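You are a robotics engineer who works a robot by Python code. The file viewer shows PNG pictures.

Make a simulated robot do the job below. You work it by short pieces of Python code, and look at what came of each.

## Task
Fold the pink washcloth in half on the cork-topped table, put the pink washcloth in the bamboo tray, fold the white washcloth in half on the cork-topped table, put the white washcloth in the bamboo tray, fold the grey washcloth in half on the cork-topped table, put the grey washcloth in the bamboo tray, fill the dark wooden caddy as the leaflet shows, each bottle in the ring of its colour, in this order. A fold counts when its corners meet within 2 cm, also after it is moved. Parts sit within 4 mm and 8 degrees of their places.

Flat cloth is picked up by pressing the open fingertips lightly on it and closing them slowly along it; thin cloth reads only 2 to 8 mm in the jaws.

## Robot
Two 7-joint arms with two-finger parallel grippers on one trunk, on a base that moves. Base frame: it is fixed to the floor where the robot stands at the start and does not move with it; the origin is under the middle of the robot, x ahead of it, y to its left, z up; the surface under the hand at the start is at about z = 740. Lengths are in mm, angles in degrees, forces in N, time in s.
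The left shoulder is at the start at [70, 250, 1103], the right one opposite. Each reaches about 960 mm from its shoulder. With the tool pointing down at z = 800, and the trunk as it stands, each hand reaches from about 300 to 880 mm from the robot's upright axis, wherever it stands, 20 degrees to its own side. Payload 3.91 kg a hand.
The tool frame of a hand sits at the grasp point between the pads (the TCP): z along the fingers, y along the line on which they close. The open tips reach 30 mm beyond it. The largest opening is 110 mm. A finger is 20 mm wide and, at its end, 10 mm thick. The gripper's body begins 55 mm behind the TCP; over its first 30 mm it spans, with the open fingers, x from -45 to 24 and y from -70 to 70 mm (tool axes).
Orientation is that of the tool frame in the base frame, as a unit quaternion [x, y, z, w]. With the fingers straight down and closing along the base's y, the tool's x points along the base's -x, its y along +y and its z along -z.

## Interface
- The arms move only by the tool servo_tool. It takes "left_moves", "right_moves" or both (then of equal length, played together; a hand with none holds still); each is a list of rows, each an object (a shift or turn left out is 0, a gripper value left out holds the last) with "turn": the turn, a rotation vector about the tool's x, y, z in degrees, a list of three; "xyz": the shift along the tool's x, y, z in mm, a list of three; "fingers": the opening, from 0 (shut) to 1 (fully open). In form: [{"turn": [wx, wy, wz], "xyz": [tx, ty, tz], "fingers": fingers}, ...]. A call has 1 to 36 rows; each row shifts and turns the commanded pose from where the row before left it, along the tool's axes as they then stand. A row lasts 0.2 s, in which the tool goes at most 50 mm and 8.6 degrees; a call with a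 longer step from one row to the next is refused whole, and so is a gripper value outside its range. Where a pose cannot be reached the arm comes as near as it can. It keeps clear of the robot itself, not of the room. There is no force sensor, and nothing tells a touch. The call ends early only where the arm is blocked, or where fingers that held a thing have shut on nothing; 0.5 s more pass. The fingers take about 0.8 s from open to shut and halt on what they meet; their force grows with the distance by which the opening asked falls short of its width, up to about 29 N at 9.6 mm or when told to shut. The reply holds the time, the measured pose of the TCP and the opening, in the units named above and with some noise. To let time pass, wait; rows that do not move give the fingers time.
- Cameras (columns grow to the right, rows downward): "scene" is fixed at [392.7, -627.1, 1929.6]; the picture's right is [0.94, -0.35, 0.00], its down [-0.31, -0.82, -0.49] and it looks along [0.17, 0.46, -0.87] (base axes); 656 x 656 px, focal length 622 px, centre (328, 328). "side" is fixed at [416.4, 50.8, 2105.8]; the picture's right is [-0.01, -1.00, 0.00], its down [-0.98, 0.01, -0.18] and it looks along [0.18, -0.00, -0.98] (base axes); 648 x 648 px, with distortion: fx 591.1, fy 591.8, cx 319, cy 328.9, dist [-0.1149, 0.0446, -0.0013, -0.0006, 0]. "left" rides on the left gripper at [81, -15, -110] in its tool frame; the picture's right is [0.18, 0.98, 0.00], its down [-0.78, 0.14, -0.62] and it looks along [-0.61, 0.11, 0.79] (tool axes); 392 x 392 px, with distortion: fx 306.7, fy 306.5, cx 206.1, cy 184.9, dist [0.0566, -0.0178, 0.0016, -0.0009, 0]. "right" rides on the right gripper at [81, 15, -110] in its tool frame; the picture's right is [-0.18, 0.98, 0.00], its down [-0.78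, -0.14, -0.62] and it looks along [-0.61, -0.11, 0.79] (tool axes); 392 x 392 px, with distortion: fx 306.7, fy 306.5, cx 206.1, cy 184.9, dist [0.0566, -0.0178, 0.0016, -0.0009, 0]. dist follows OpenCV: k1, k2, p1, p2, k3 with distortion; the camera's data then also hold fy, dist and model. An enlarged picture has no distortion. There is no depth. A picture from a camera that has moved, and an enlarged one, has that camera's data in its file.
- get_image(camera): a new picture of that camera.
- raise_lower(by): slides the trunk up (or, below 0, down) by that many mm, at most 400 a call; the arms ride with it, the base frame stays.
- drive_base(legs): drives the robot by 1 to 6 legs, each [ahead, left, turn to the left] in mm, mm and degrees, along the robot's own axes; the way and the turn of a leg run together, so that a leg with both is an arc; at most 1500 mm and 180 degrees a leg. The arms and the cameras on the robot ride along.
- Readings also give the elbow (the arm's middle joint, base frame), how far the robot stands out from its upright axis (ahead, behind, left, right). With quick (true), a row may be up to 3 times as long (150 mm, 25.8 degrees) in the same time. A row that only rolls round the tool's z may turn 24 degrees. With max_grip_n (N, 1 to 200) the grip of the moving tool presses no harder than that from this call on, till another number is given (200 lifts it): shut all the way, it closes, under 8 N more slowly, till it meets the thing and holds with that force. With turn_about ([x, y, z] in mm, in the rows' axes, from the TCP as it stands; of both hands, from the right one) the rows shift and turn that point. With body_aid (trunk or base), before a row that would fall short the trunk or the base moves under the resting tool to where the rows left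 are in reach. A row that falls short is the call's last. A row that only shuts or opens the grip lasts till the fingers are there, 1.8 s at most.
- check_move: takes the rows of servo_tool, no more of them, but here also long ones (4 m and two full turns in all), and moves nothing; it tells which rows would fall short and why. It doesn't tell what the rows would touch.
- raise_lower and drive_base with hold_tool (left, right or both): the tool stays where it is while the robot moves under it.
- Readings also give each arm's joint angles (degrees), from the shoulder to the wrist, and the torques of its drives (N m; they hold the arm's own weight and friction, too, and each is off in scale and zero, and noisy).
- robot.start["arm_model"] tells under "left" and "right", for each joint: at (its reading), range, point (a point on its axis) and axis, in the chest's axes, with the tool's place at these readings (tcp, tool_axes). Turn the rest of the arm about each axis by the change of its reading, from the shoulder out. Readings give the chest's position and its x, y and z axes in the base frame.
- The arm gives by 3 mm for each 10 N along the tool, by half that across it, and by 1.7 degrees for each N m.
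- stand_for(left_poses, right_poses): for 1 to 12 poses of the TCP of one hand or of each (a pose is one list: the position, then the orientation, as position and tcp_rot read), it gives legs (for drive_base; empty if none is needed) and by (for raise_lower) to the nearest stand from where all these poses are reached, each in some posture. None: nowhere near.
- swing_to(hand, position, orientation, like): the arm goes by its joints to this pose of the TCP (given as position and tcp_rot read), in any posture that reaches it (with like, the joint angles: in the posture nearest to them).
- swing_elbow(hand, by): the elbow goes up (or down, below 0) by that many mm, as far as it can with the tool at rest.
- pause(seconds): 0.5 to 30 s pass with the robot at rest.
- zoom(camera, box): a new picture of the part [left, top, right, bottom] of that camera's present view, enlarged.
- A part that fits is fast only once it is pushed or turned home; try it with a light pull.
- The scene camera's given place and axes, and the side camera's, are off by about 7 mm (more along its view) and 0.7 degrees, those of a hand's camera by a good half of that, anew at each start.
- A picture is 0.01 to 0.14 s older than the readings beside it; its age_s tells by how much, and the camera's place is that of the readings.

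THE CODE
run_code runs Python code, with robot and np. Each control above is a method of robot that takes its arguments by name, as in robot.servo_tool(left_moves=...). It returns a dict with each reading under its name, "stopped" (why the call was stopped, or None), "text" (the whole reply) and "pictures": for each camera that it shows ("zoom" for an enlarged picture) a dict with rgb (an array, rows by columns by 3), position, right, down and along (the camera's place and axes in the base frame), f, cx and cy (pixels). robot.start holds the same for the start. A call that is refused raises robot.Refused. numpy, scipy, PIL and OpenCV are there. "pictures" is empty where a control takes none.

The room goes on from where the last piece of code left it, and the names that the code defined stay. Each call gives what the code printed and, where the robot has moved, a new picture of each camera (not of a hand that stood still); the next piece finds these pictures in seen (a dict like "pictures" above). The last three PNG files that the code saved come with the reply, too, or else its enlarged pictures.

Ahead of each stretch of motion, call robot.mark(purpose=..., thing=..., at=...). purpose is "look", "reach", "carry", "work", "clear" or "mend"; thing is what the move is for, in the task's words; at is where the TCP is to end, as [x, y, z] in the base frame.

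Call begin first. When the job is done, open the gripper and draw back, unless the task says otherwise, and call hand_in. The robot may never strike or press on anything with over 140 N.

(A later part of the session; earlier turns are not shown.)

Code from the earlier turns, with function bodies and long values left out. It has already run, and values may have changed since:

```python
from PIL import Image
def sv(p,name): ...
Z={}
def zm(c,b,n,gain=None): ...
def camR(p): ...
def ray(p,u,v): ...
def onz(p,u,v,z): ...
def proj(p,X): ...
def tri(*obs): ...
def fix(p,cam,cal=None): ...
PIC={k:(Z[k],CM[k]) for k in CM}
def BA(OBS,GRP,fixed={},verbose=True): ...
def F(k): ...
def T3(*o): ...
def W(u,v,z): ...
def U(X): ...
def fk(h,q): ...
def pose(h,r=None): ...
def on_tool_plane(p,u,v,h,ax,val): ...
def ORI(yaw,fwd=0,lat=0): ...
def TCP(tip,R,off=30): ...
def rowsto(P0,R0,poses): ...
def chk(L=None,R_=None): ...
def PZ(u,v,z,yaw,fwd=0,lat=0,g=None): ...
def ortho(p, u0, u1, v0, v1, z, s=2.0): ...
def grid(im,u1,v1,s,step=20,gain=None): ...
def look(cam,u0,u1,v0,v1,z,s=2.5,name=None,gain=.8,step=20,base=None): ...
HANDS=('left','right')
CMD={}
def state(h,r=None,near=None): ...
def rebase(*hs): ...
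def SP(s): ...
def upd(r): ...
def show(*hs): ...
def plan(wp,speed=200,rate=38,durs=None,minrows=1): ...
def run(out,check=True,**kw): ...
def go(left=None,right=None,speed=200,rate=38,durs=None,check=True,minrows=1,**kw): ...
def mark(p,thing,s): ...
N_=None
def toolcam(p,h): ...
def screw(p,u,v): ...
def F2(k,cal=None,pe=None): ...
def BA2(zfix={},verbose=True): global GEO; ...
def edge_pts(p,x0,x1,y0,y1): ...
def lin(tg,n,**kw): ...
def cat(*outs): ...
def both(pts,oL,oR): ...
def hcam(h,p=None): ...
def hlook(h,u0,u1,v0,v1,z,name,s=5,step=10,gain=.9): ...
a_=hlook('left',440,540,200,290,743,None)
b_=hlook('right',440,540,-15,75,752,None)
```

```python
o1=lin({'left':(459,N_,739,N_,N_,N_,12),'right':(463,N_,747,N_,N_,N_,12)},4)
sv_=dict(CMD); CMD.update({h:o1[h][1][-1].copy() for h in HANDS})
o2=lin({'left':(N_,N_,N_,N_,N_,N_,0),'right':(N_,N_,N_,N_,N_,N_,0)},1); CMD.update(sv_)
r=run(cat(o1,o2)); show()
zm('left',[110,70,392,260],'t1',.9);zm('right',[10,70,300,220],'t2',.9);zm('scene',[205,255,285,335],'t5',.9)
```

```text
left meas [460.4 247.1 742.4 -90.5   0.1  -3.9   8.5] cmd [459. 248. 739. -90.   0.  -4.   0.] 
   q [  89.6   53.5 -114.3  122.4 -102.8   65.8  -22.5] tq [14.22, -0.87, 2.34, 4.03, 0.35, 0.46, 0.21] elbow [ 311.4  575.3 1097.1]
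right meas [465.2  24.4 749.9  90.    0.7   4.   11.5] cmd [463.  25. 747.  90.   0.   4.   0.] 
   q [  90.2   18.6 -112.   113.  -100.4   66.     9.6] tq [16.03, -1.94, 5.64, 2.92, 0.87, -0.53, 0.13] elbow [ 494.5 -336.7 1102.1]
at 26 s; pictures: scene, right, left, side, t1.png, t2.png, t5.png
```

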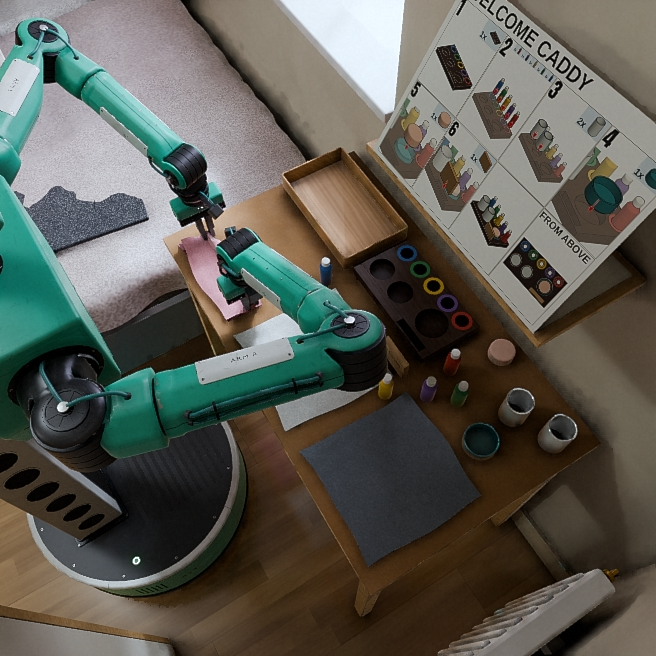

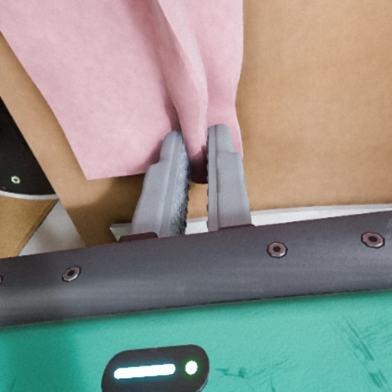

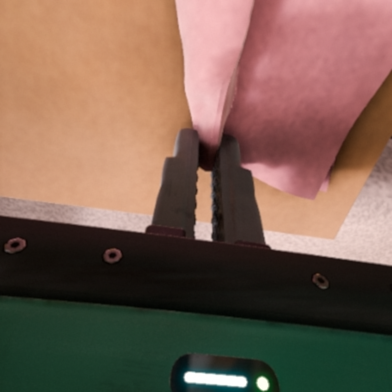

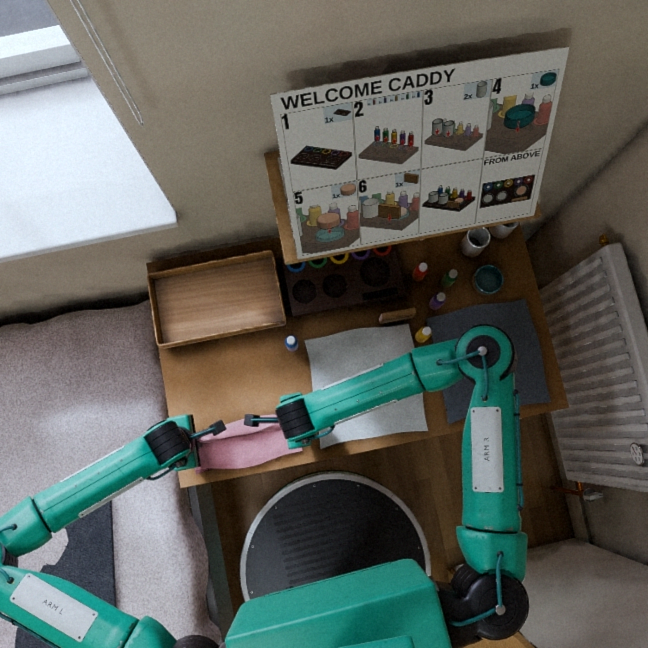

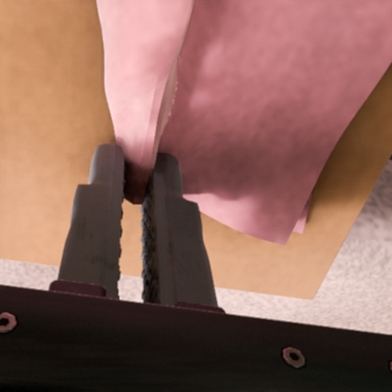

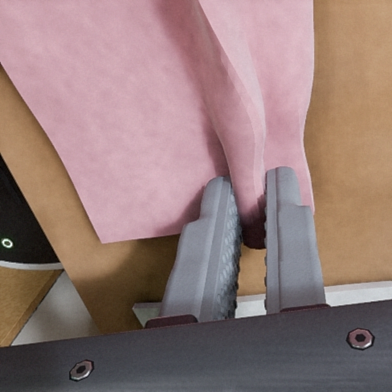

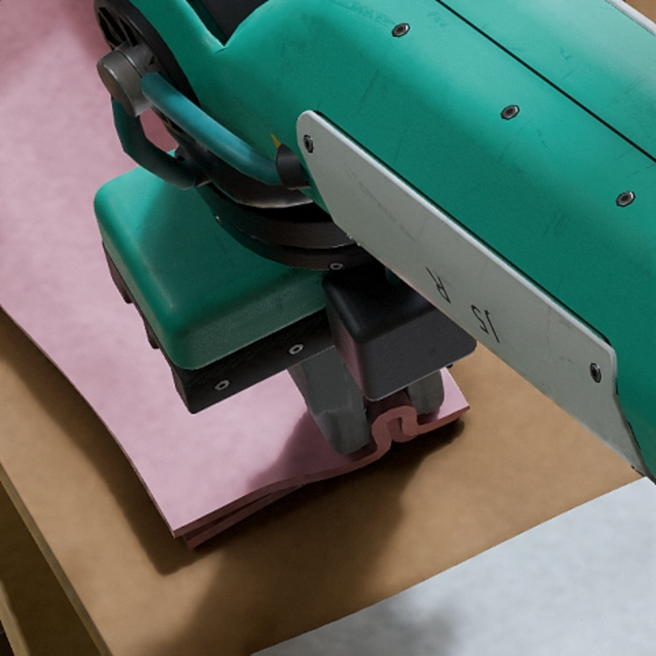

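```python
mark('carry','pink washcloth',(700,256,880,-90,22,-4))
L=[(462,248,790,N_,2),(520,252,900,N_,12),(640,256,918,N_,20),(704,256,880,N_,22)]
R_=[(466,25,799,N_,2),(524,29,909,N_,12),(642,33,927,N_,20),(706,33,889,N_,22)]
r=go(left=L,right=R_,speed=[90,160,170,110]); show()
p,im=look('side',620,900,-30,320,800,2.4,'o1',gain=.7)
zm('scene',[245,150,405,310],'t5',.8)
```

```text
left meas [703.7 254.4 880.2 -90.3  21.7  -3.9   7.8] cmd [704. 256. 880. -90.  22.  -4.   0.] 
   q [  98.4   43.7 -104.7   96.7 -100.3   63.6  -37.6] tq [22.7, -2.21, 7.42, -0.47, -0.25, -0.71, 0.28] elbow [ 361.9  530.2 1146. ]
right meas [705.9  33.2 889.1  90.3  22.    4.1  10.6] cmd [706.  33. 889.  90.  22.   4.   0.] 
   q [ 100.9   16.6 -106.7   88.7 -100.5   67.3  -11.9] tq [24.8, 0.65, 10.09, -1.66, -0.51, -0.27, 0.13] elbow [ 491.1 -321.7 1174.9]
at 30 s; pictures: scene, right, left, side, o1.png, t5.png
```

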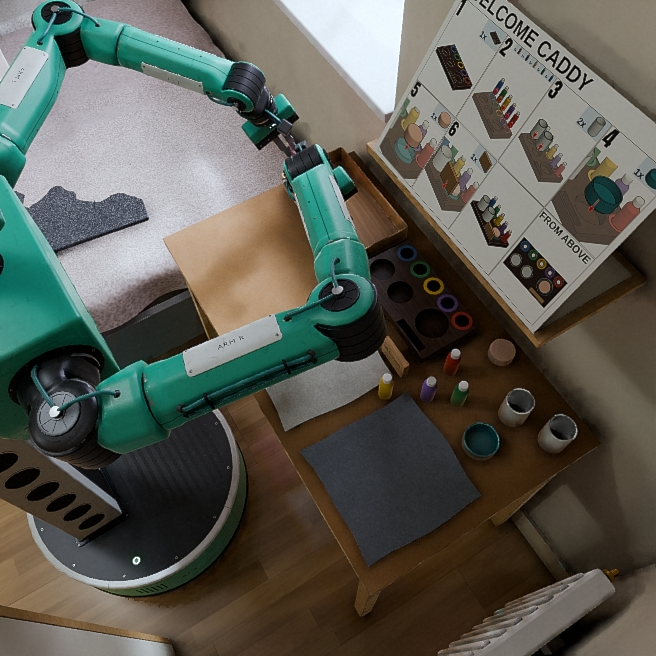

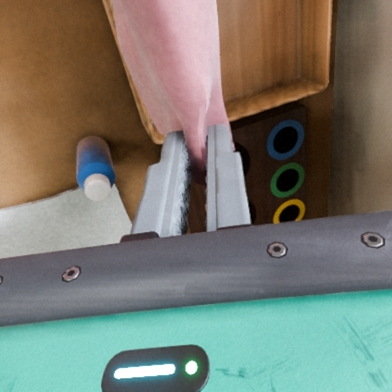

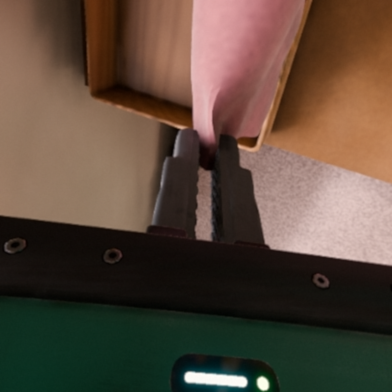

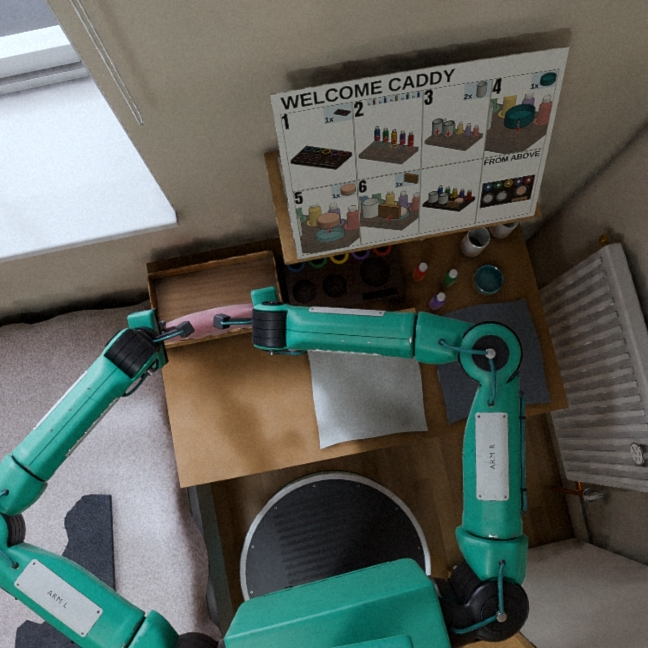

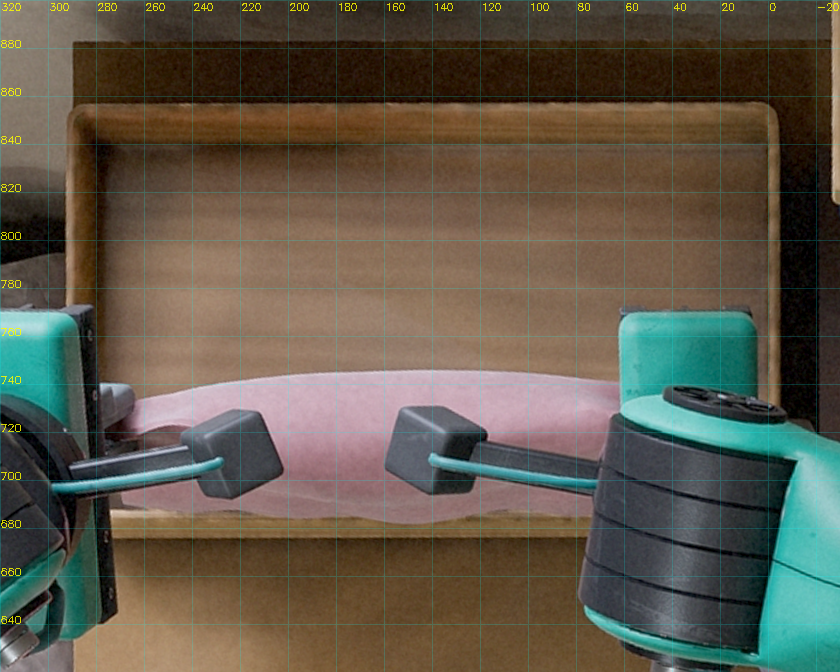

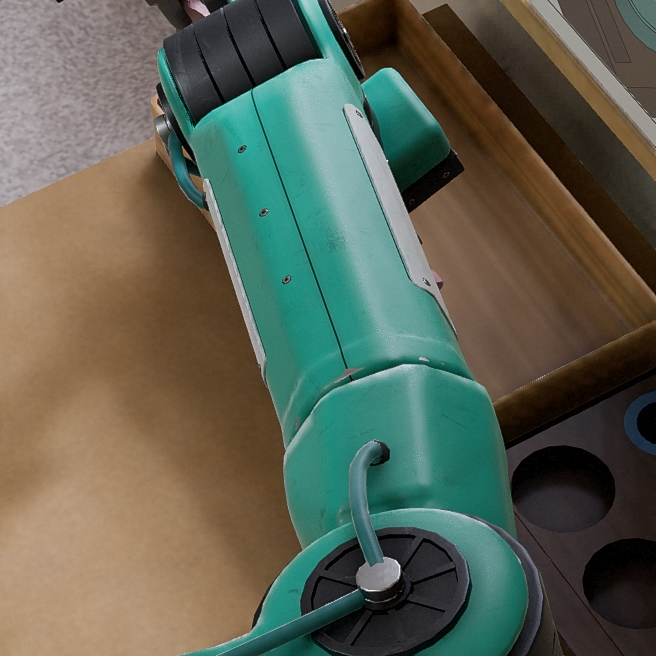

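```python
mark('carry','pink washcloth',(792,257,756,-90,8,-4))
r=go(**both([(724,872,20),(730,830,17),(745,803,14),(770,778,10),(792,761,8)],(0,257,-5.5),(2,33,4)),speed=[70,90,80,80,60]); show()
p,im=look('side',660,900,-30,320,750,2.4,'o1',gain=.7)
```

```text
left meas [792.  255.5 756.1 -90.3   8.2  -3.7   7.8] cmd [792.  257.  755.5 -90.    8.   -4.    0. ] 
   q [  85.6   25.5 -103.7   58.3  -86.2   65.5  -60.8] tq [27.91, -0.65, 5.52, -0.13, -0.15, -0.49, 0.24] elbow [ 435.5  426.4 1074.1]
right meas [794.7  33.9 766.1  90.3   8.4   4.   10.8] cmd [794.  33. 765.  90.   8.   4.   0.] 
   q [  85.7    4.4 -103.9   49.5  -88.    67.6  -41.3] tq [26.76, -0.12, 7.1, 0.17, -0.04, -0.08, 0.1] elbow [ 502.1 -237.1 1073.2]
at 33 s; pictures: scene, right, left, side, o1.png
```

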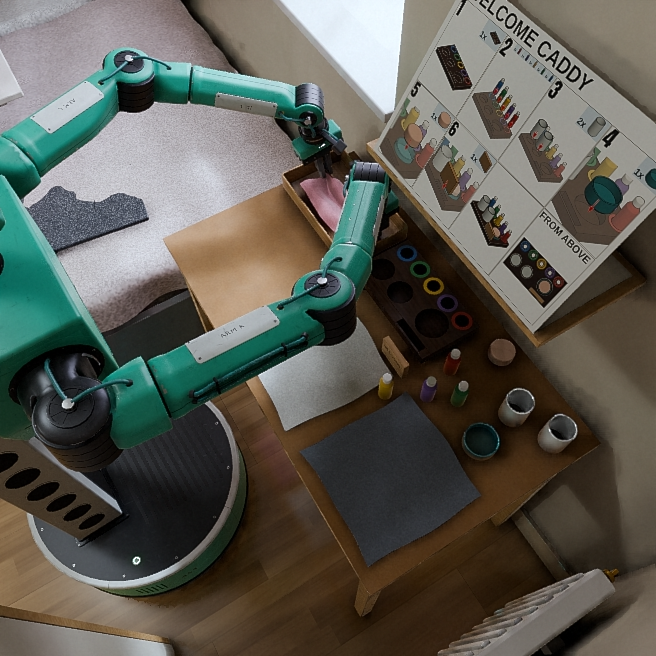

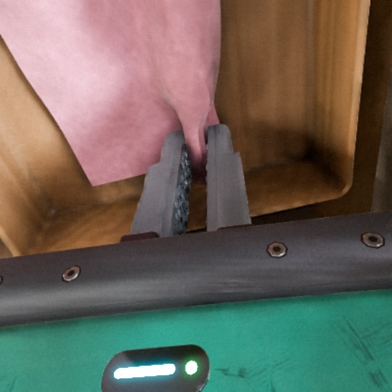

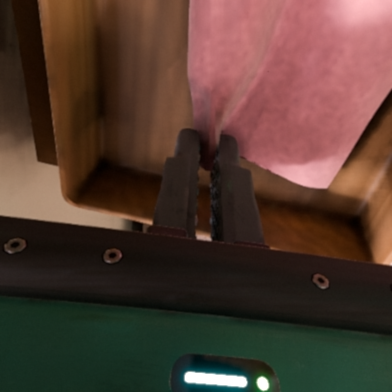

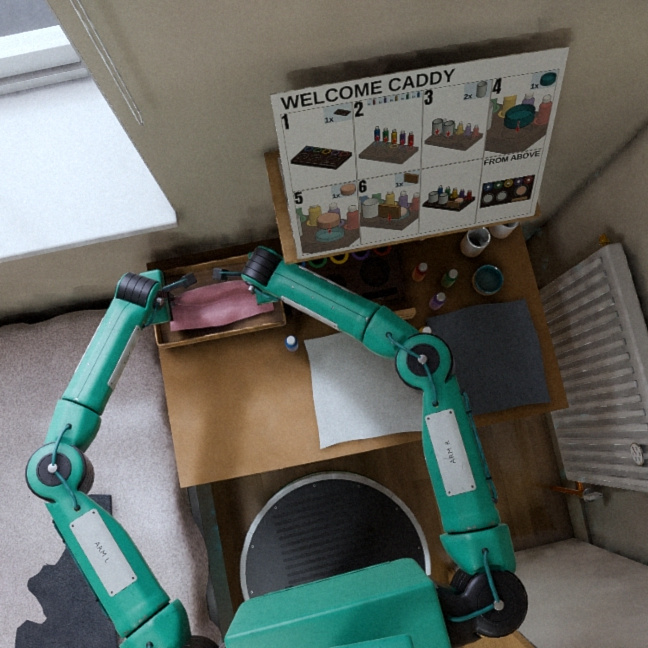

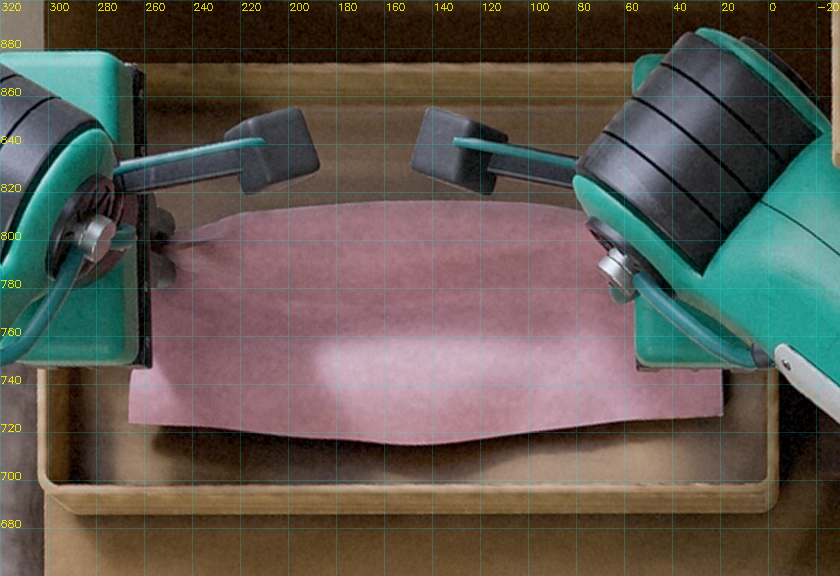

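```python
def then(*fs):
    sv_={h:CMD[h].copy() for h in CMD}; outs=[]
    for f_ in fs:
        o=f_(); outs.append(o); CMD.update({h:o[h][1][-1].copy() for h in o})
    CMD.update(sv_); return cat(*outs)
mark('clear','pink washcloth',(680,250,845,-90,10,-4))
out=then(lambda:lin({'left':(794,N_,757,N_,N_,N_,34),'right':(796,N_,766,N_,N_,N_,34)},2),
         lambda:plan(both([(790,800,9,46),(735,835,12,50),(670,850,10,50)],(0,257,-5.5),(2,33,4)),speed=[110,160,160]))
r=run(out); show()
p,im=look('side',660,900,-30,320,750,2.4,'o1',gain=.7)
zm('scene',[275,140,415,280],'t5',.7)
```

```text
left meas [669.5 255.5 844.7 -90.2   9.9  -3.9  49.9] cmd [670.  257.  844.5 -90.   10.   -4.   50. ] 
   q [  96.7   42.5 -106.    94.5  -91.1   68.6  -41.4] tq [23.69, -2.11, 7.46, 0.09, -0.18, -0.45, 0.31] elbow [ 368.   524.9 1137.9]
right meas [672.4  33.5 853.3  90.3   9.9   4.1  49.9] cmd [672.  33. 854.  90.  10.   4.  50.] 
   q [  97.2   16.2 -105.3   86.3  -90.9   70.3  -16.8] tq [24.99, -0.18, 10.06, -1.42, -0.1, -0.07, 0.07] elbow [ 494.5 -319.4 1151. ]
at 36 s; pictures: scene, right, left, side, o1.png, t5.png
```

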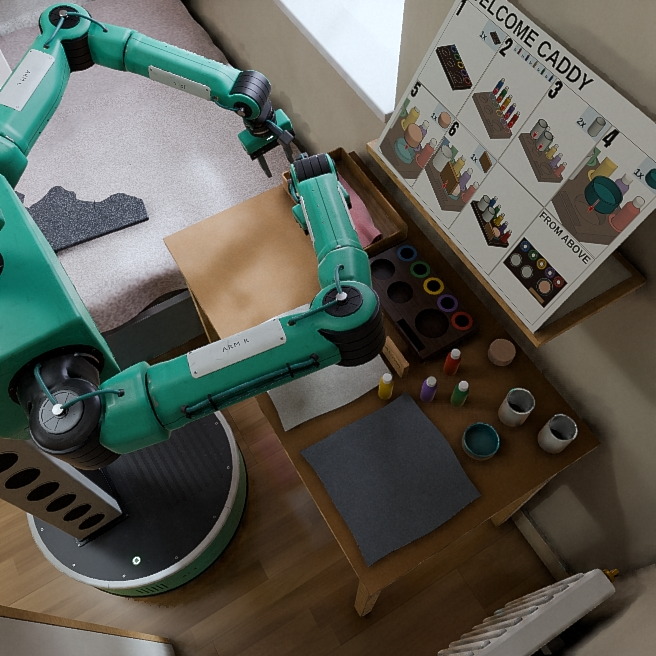

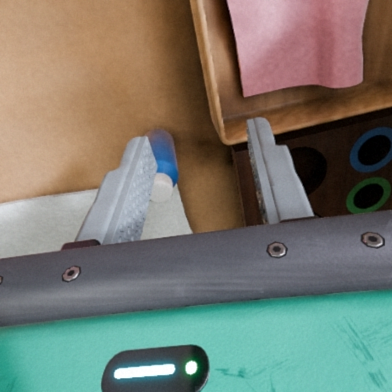

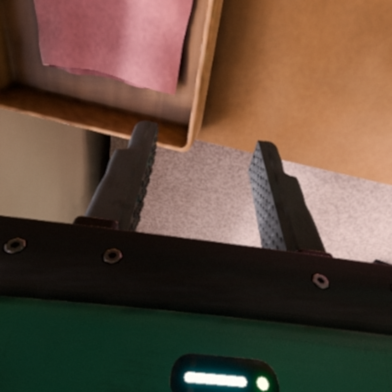

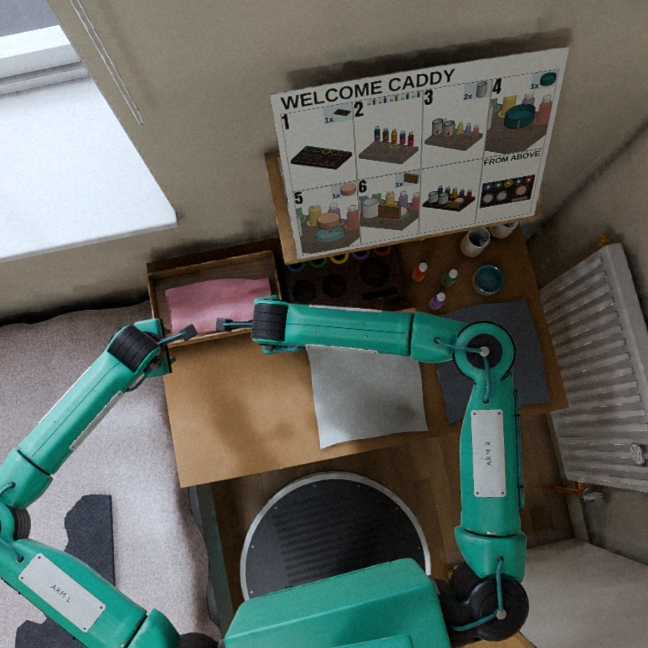

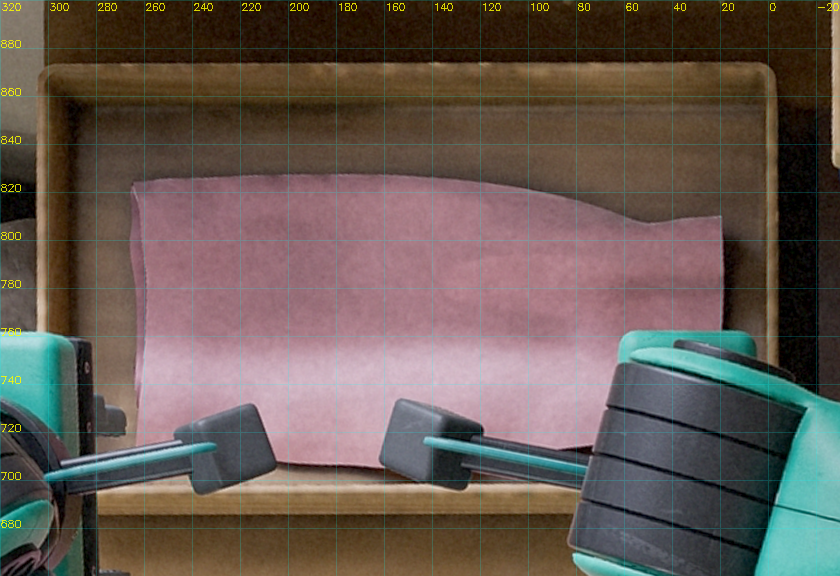

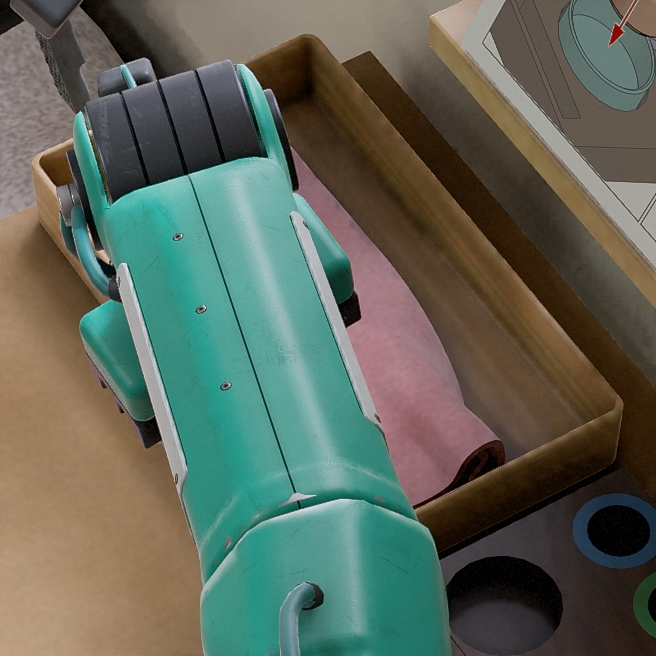

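```python
zm('right',[215,10,385,130],'t2',.8);zm('left',[20,10,210,130],'t1',.8);zm('scene',[345,205,405,265],'t5',.6)
```

```text
at 36 s; pictures: t2.png, t1.png, t5.png
```

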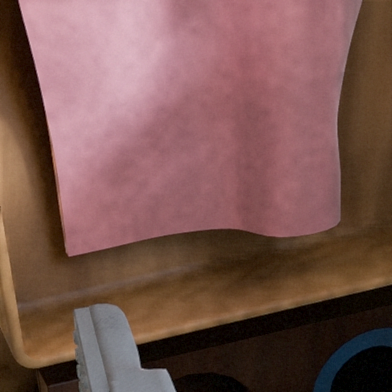

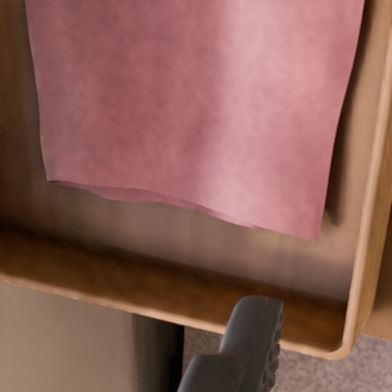

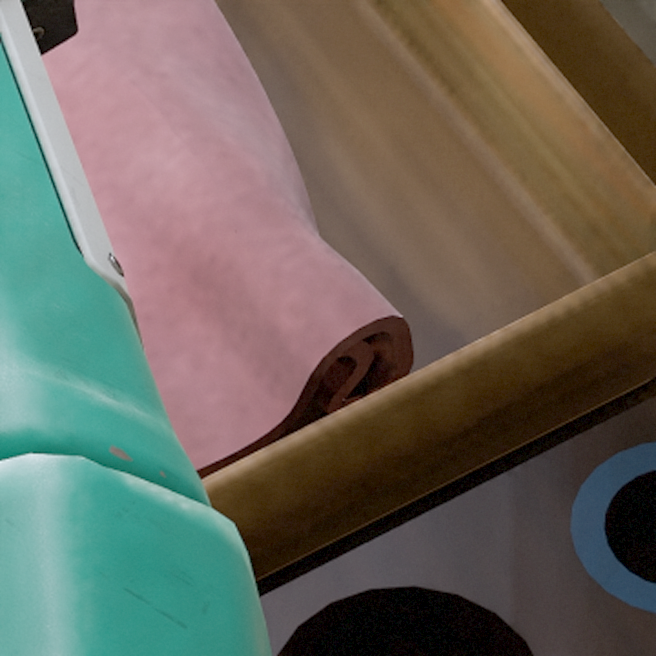

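```python
rebase()
mark('reach','white washcloth',(622,-52,737,-90,0,-4))
L=[(635,100,852,-90,4,-4,40),(622,-48,838,N_,0,N_,32),(622,-53,790),(622,-53,762)]
R_=[(628,-122,861,90,4,4,40),(610,-267,847,N_,0,N_,32),(610,-270,799),(610,-270,771)]
r=go(left=L,right=R_,speed=[220,200,130,80]); show()
a_=hlook('left',580,680,-100,-10,739,None);b_=hlook('right',580,680,-320,-230,748,None)
Image.fromarray(np.hstack([a_,b_])).save('o2.png')
p,im=look('side',660,900,-30,320,750,2.4,'o1',gain=.7)
zm('scene',[275,140,415,280],'t5',.7)
```

```text
left meas [621.8 -51.8 762.1 -90.1   0.3  -3.8  32. ] cmd [622. -53. 762. -90.   0.  -4.  32.] 
   q [  87.9    5.2 -105.6   78.   -87.9   70.3  -20.6] tq [25.79, -1.9, 6.94, 0.46, 0.01, -0.58, 0.18] elbow [ 474.5  290.7 1086.1]
right meas [ 610.  -269.3  770.6   89.9    0.1    4.2   32. ] cmd [ 610. -270.  771.   90.    0.    4.   32.] 
   q [  93.8   53.8 -112.1  102.2  -89.4   67.5  -39.4] tq [18.68, -1.2, 9.87, 0.59, 0.04, -0.12, 0.18] elbow [ 370.8 -545.1 1115. ]
at 40 s; pictures: scene, right, left, side, o2.png, o1.png, t5.png
```

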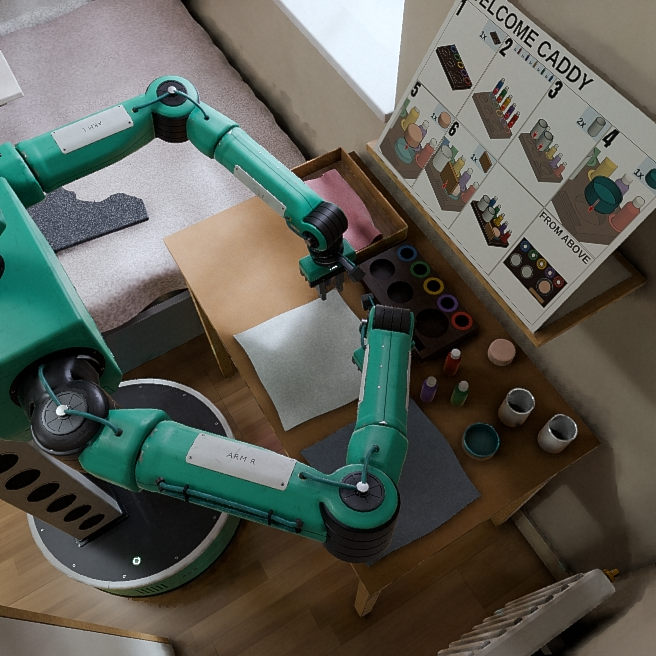

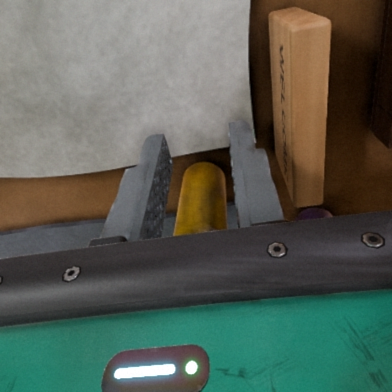

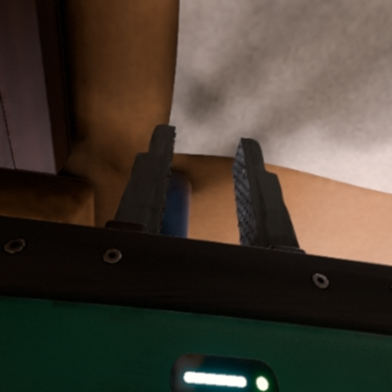

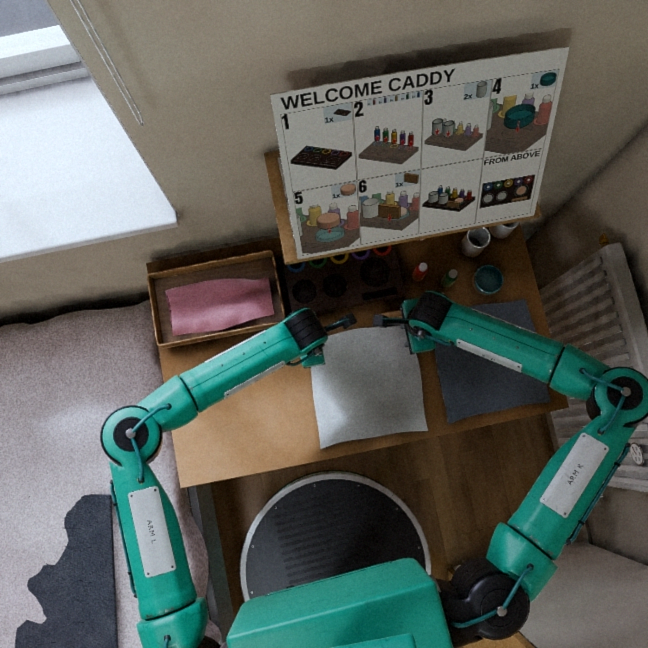

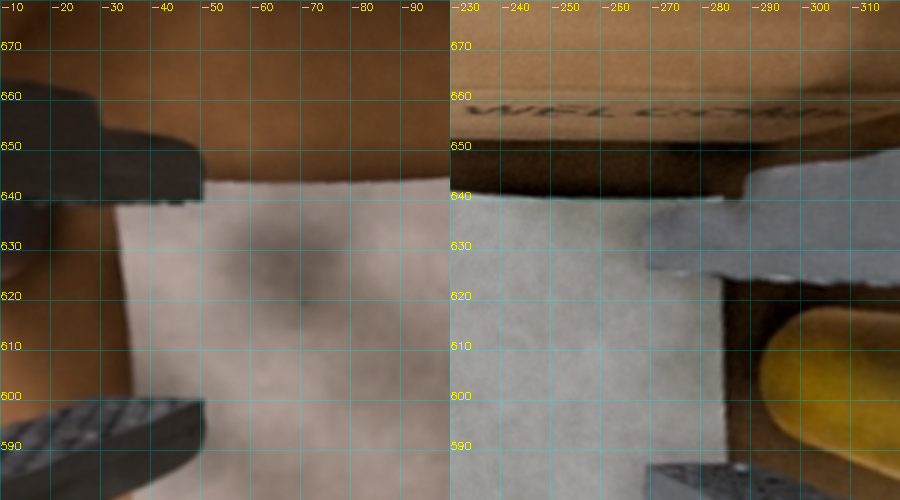

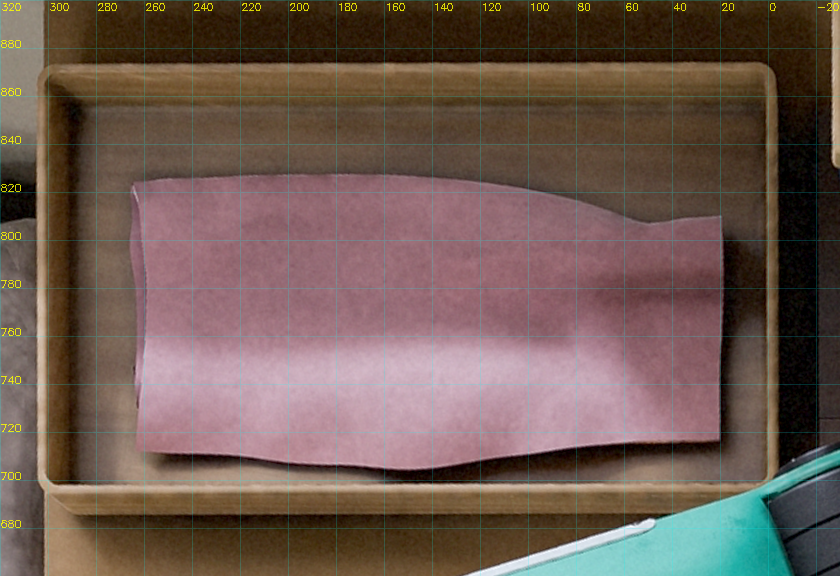

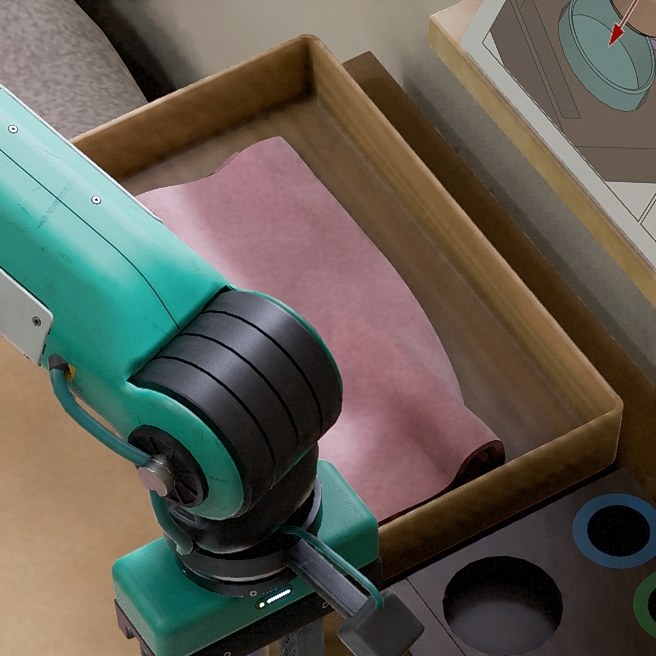

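```python
rebase()
mark('reach','white washcloth',(613,-52,737,-90,0,-4))
r=go(left=[(613,-51,748,-90,0,-4,50),(N_,N_,736.5)],right=[(607.5,-269,756,90,0,4,50),(N_,N_,744.5)],speed=[35,25]); show()
```

```text
left meas [612.9 -51.6 738.5 -90.1  -0.1  -4.2  49.9] cmd [613.  -51.  736.5 -90.    0.   -4.   50. ] 
   q [  85.9    5.3 -106.6   78.2  -89.2   68.5  -20.1] tq [23.78, -1.06, 5.13, -0.3, -0.18, -0.26, 0.16] elbow [ 473.7  290.8 1071.2]
right meas [ 606.9 -269.1  747.9   89.9   -0.1    3.9   49.9] cmd [ 607.5 -269.   744.5   90.     0.     4.    50. ] 
   q [  91.5   53.  -112.6  101.2  -90.9   65.8  -39.1] tq [16.66, -0.89, 7.39, -0.17, -0.08, -0.15, 0.08] elbow [ 375.2 -541.6 1104.8]
at 41 s; pictures: scene, right, left, side
```

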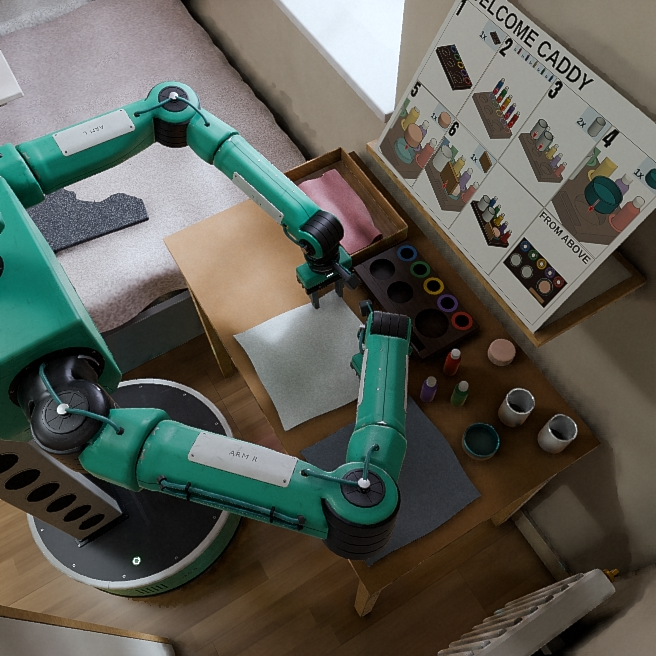

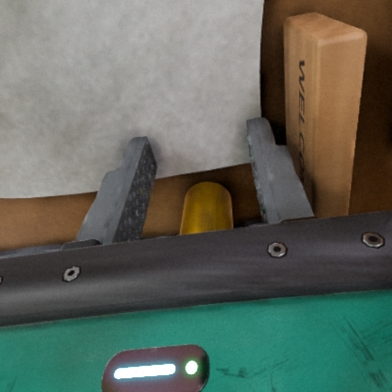

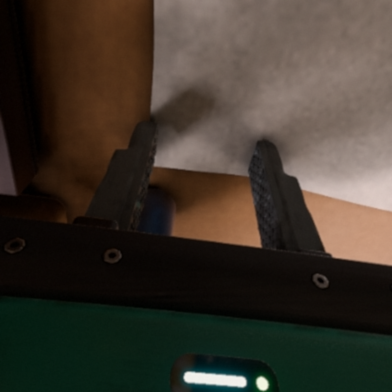

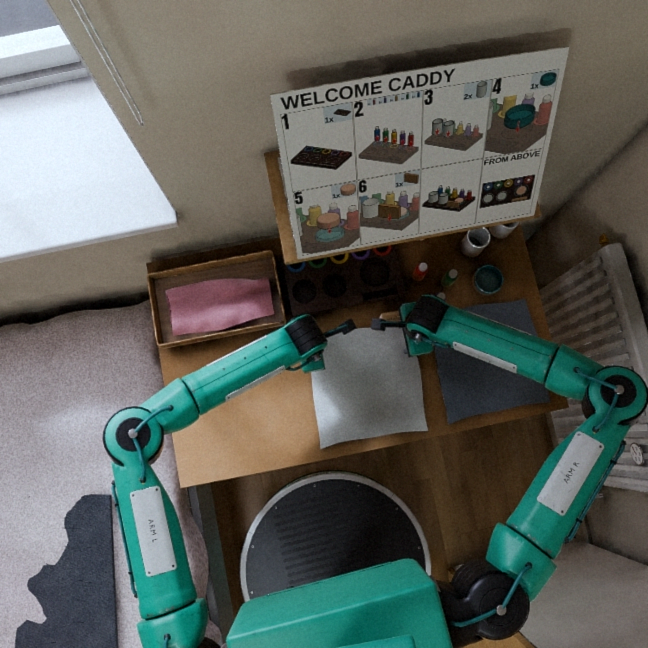

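```python
r=run(lin({'left':(589,N_,736,N_,N_,N_,0),'right':(583.5,N_,745,N_,N_,N_,0)},10)); show()
p,im=look('side',360,620,-310,0,744.5,2.6,'o1')
zm('left',[110,70,310,220],'t1',.7);zm('right',[100,70,300,220],'t2',.7)
```

```text
left meas [591.4 -51.  738.6 -89.8   0.1  -4.2   5.5] cmd [589. -51. 736. -90.   0.  -4.   0.] 
   q [  87.     6.3 -108.1   83.1  -90.    67.2  -15.7] tq [21.49, -2.38, 5.06, 2.84, 0.49, -0.03, 0.21] elbow [ 472.9  298.  1078.8]
right meas [ 586.4 -268.9  747.9   90.     0.6    3.8    7.4] cmd [ 583.5 -269.   745.    90.     0.     4.     0. ] 
   q [  91.5   55.2 -113.   105.9  -93.7   65.3  -36.1] tq [12.84, 1.18, 5.07, 3.09, 0.72, 0.86, 0.21] elbow [ 364.2 -551.9 1105.2]
at 44 s; pictures: scene, right, left, side, o1.png, t1.png, t2.png
```

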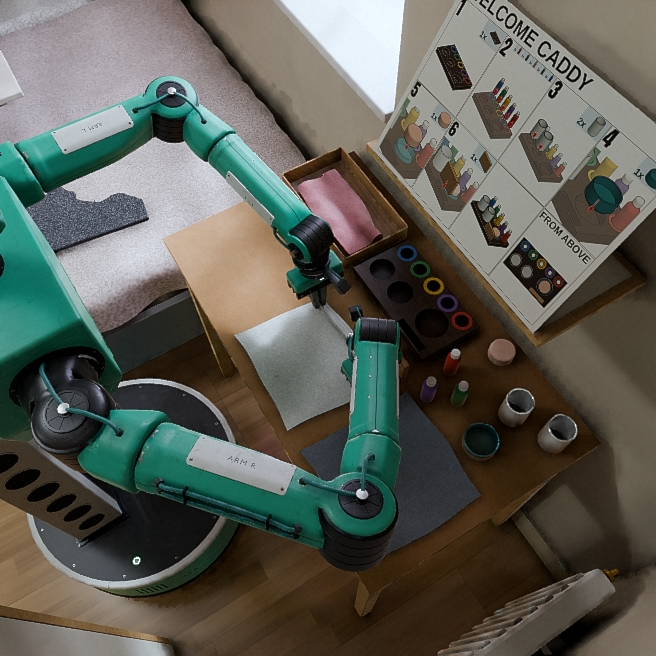

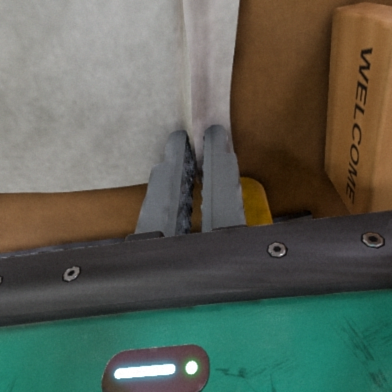

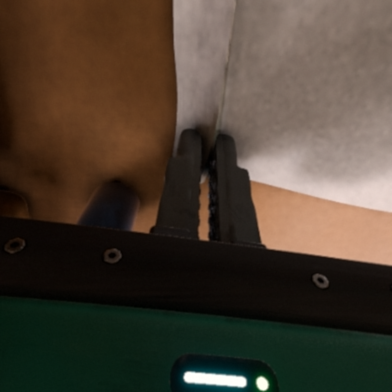

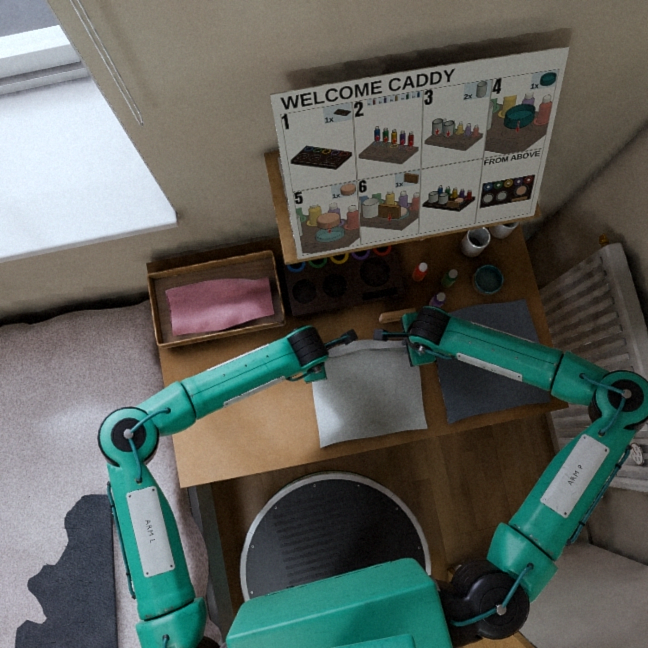

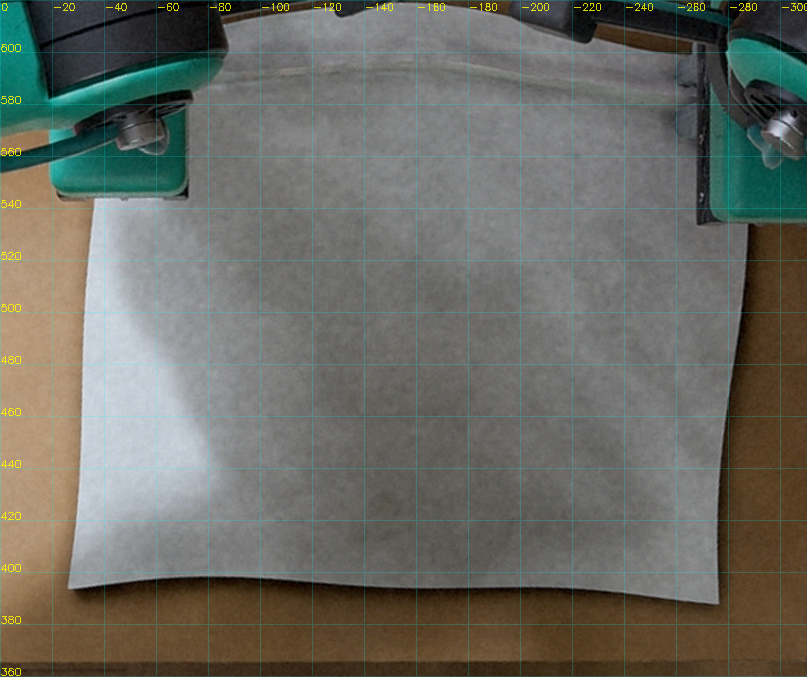

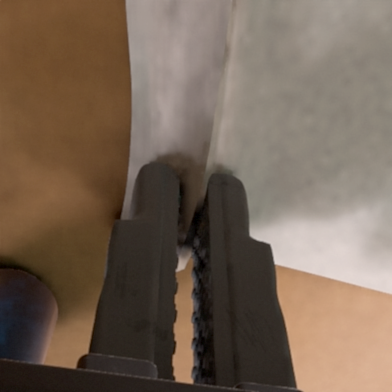

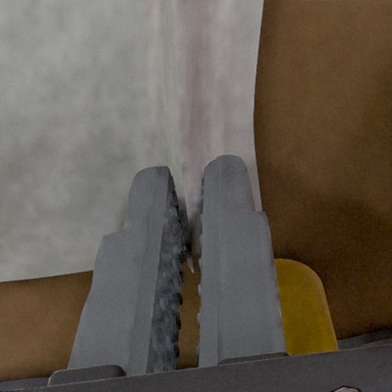

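```python
mark('work','white washcloth',(452,-41,762,-90,25,-4))
L=[(576,-50,762,N_,3),(527,-46,800,N_,12),(484,-43,792,N_,20),(452,-41,763,N_,25)]
R_=[(571,-268,771,N_,3),(524,-264,809,N_,12),(482,-261,801,N_,20),(450.5,-259,772,N_,25)]
out=then(lambda:plan({'left':L,'right':R_},speed=[70,100,100,70]),
         lambda:lin({'left':(N_,N_,765,N_,N_,N_,30),'right':(N_,N_,774,N_,N_,N_,30)},1),
         lambda:plan({'left':[(446,-43,786,N_,10,N_,56),(440,-45,774,N_,0,N_,70)],'right':[(445,-259,795,N_,10,N_,56),(439,-258,783,N_,0,N_,70)]},speed=60,rate=30))
r=run(out); show()
p,im=look('side',360,560,-310,0,750,2.6,'o1')
zm('left',[60,20,330,220],'t1',.9);zm('right',[60,20,330,220],'t2',.9)
```

```text
left meas [439.6 -45.7 776.2 -90.3  -0.1  -4.4  69.9] cmd [440. -45. 774. -90.   0.  -4.  70.] 
   q [  91.7    9.8 -108.7  111.2  -96.1   67.8    8.9] tq [21.01, -0.97, 5.66, 1.05, -0.05, -0.37, 0.19] elbow [ 470.5  322.8 1112. ]
right meas [ 437.9 -257.9  782.7   90.1   -0.1    3.9   69.5] cmd [ 439. -258.  783.   90.    0.    4.   70.] 
   q [  94.8   66.8 -115.   132.5 -101.6   70.   -20.2] tq [12.24, -0.54, 8.76, 2.0, -0.09, -0.21, 0.08] elbow [ 297.4 -598.1 1113. ]
at 48 s; pictures: scene, right, left, side, o1.png, t1.png, t2.png
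```

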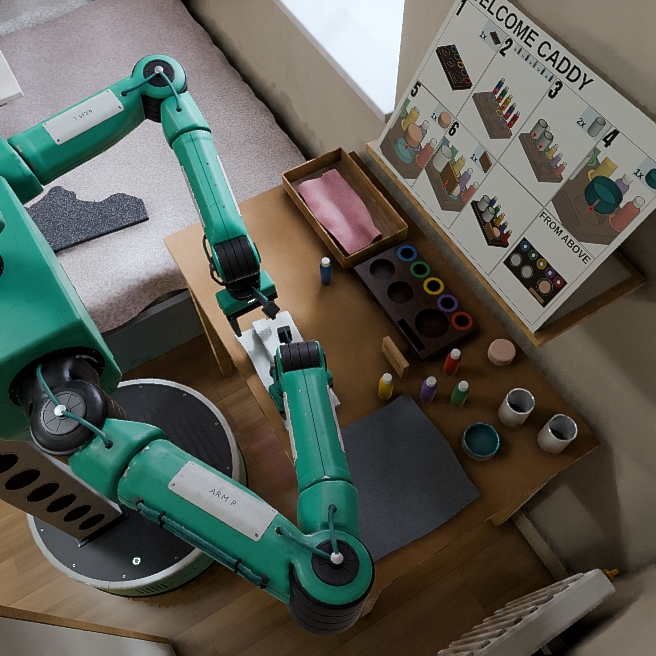

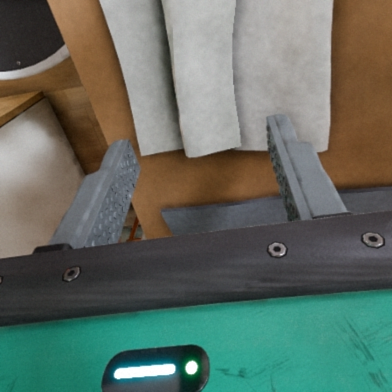

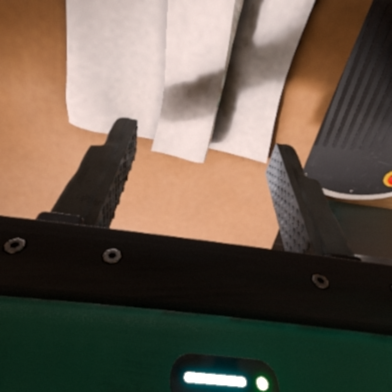

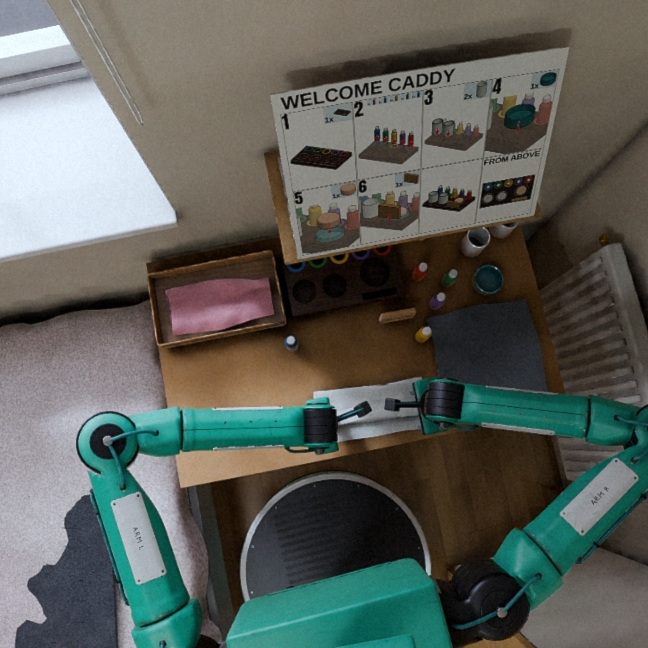

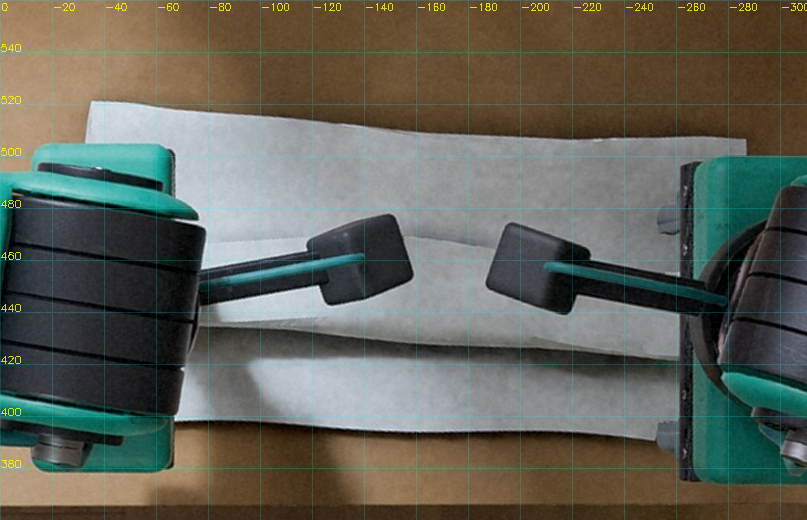

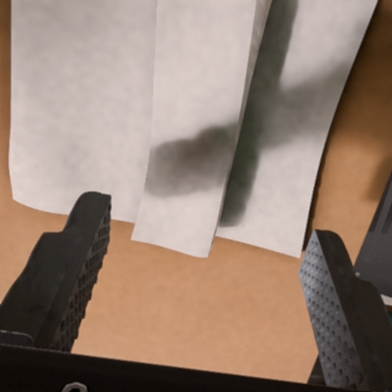

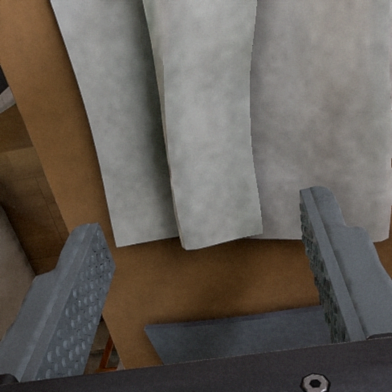

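```python
lc=fix(Z['t1'],'left');rc=fix(Z['t2'],'right')
for z in(745,752,759,766): print(z,'L edge',U(onz(lc,131,240,z)),'hinge',U(onz(lc,208,257,z)),'| R edge',U(onz(rc,262,233,z+9)),'hinge',U(onz(rc,186,249,z+9)))
print('bottom',U(onz(lc,300,256,739)),U(onz(rc,117,247,748)))
zm('scene',[228,295,308,375],'t5',.9);zm('scene',[270,375,350,455],'t6',.9)
```

```text
745 L edge [470.5 -21.9 745. ] hinge [435.6 -19.3 745. ] | R edge [ 459.9 -277.3  754. ] hinge [ 425.8 -279.5  754. ]
752 L edge [469.8 -25.7 752. ] hinge [436.3 -23.3 752. ] | R edge [ 459.8 -273.7  761. ] hinge [ 427.1 -275.8  761. ]
759 L edge [469.1 -29.5 759. ] hinge [436.9 -27.2 759. ] | R edge [ 459.7 -270.1  768. ] hinge [ 428.4 -272.1  768. ]
766 L edge [468.4 -33.3 766. ] hinge [437.6 -31.1 766. ] | R edge [ 459.6 -266.5  775. ] hinge [ 429.6 -268.4  775. ]
bottom [392.8 -24.  739. ] [ 393.8 -276.2  748. ]
at 48 s; pictures: t5.png, t6.png
```

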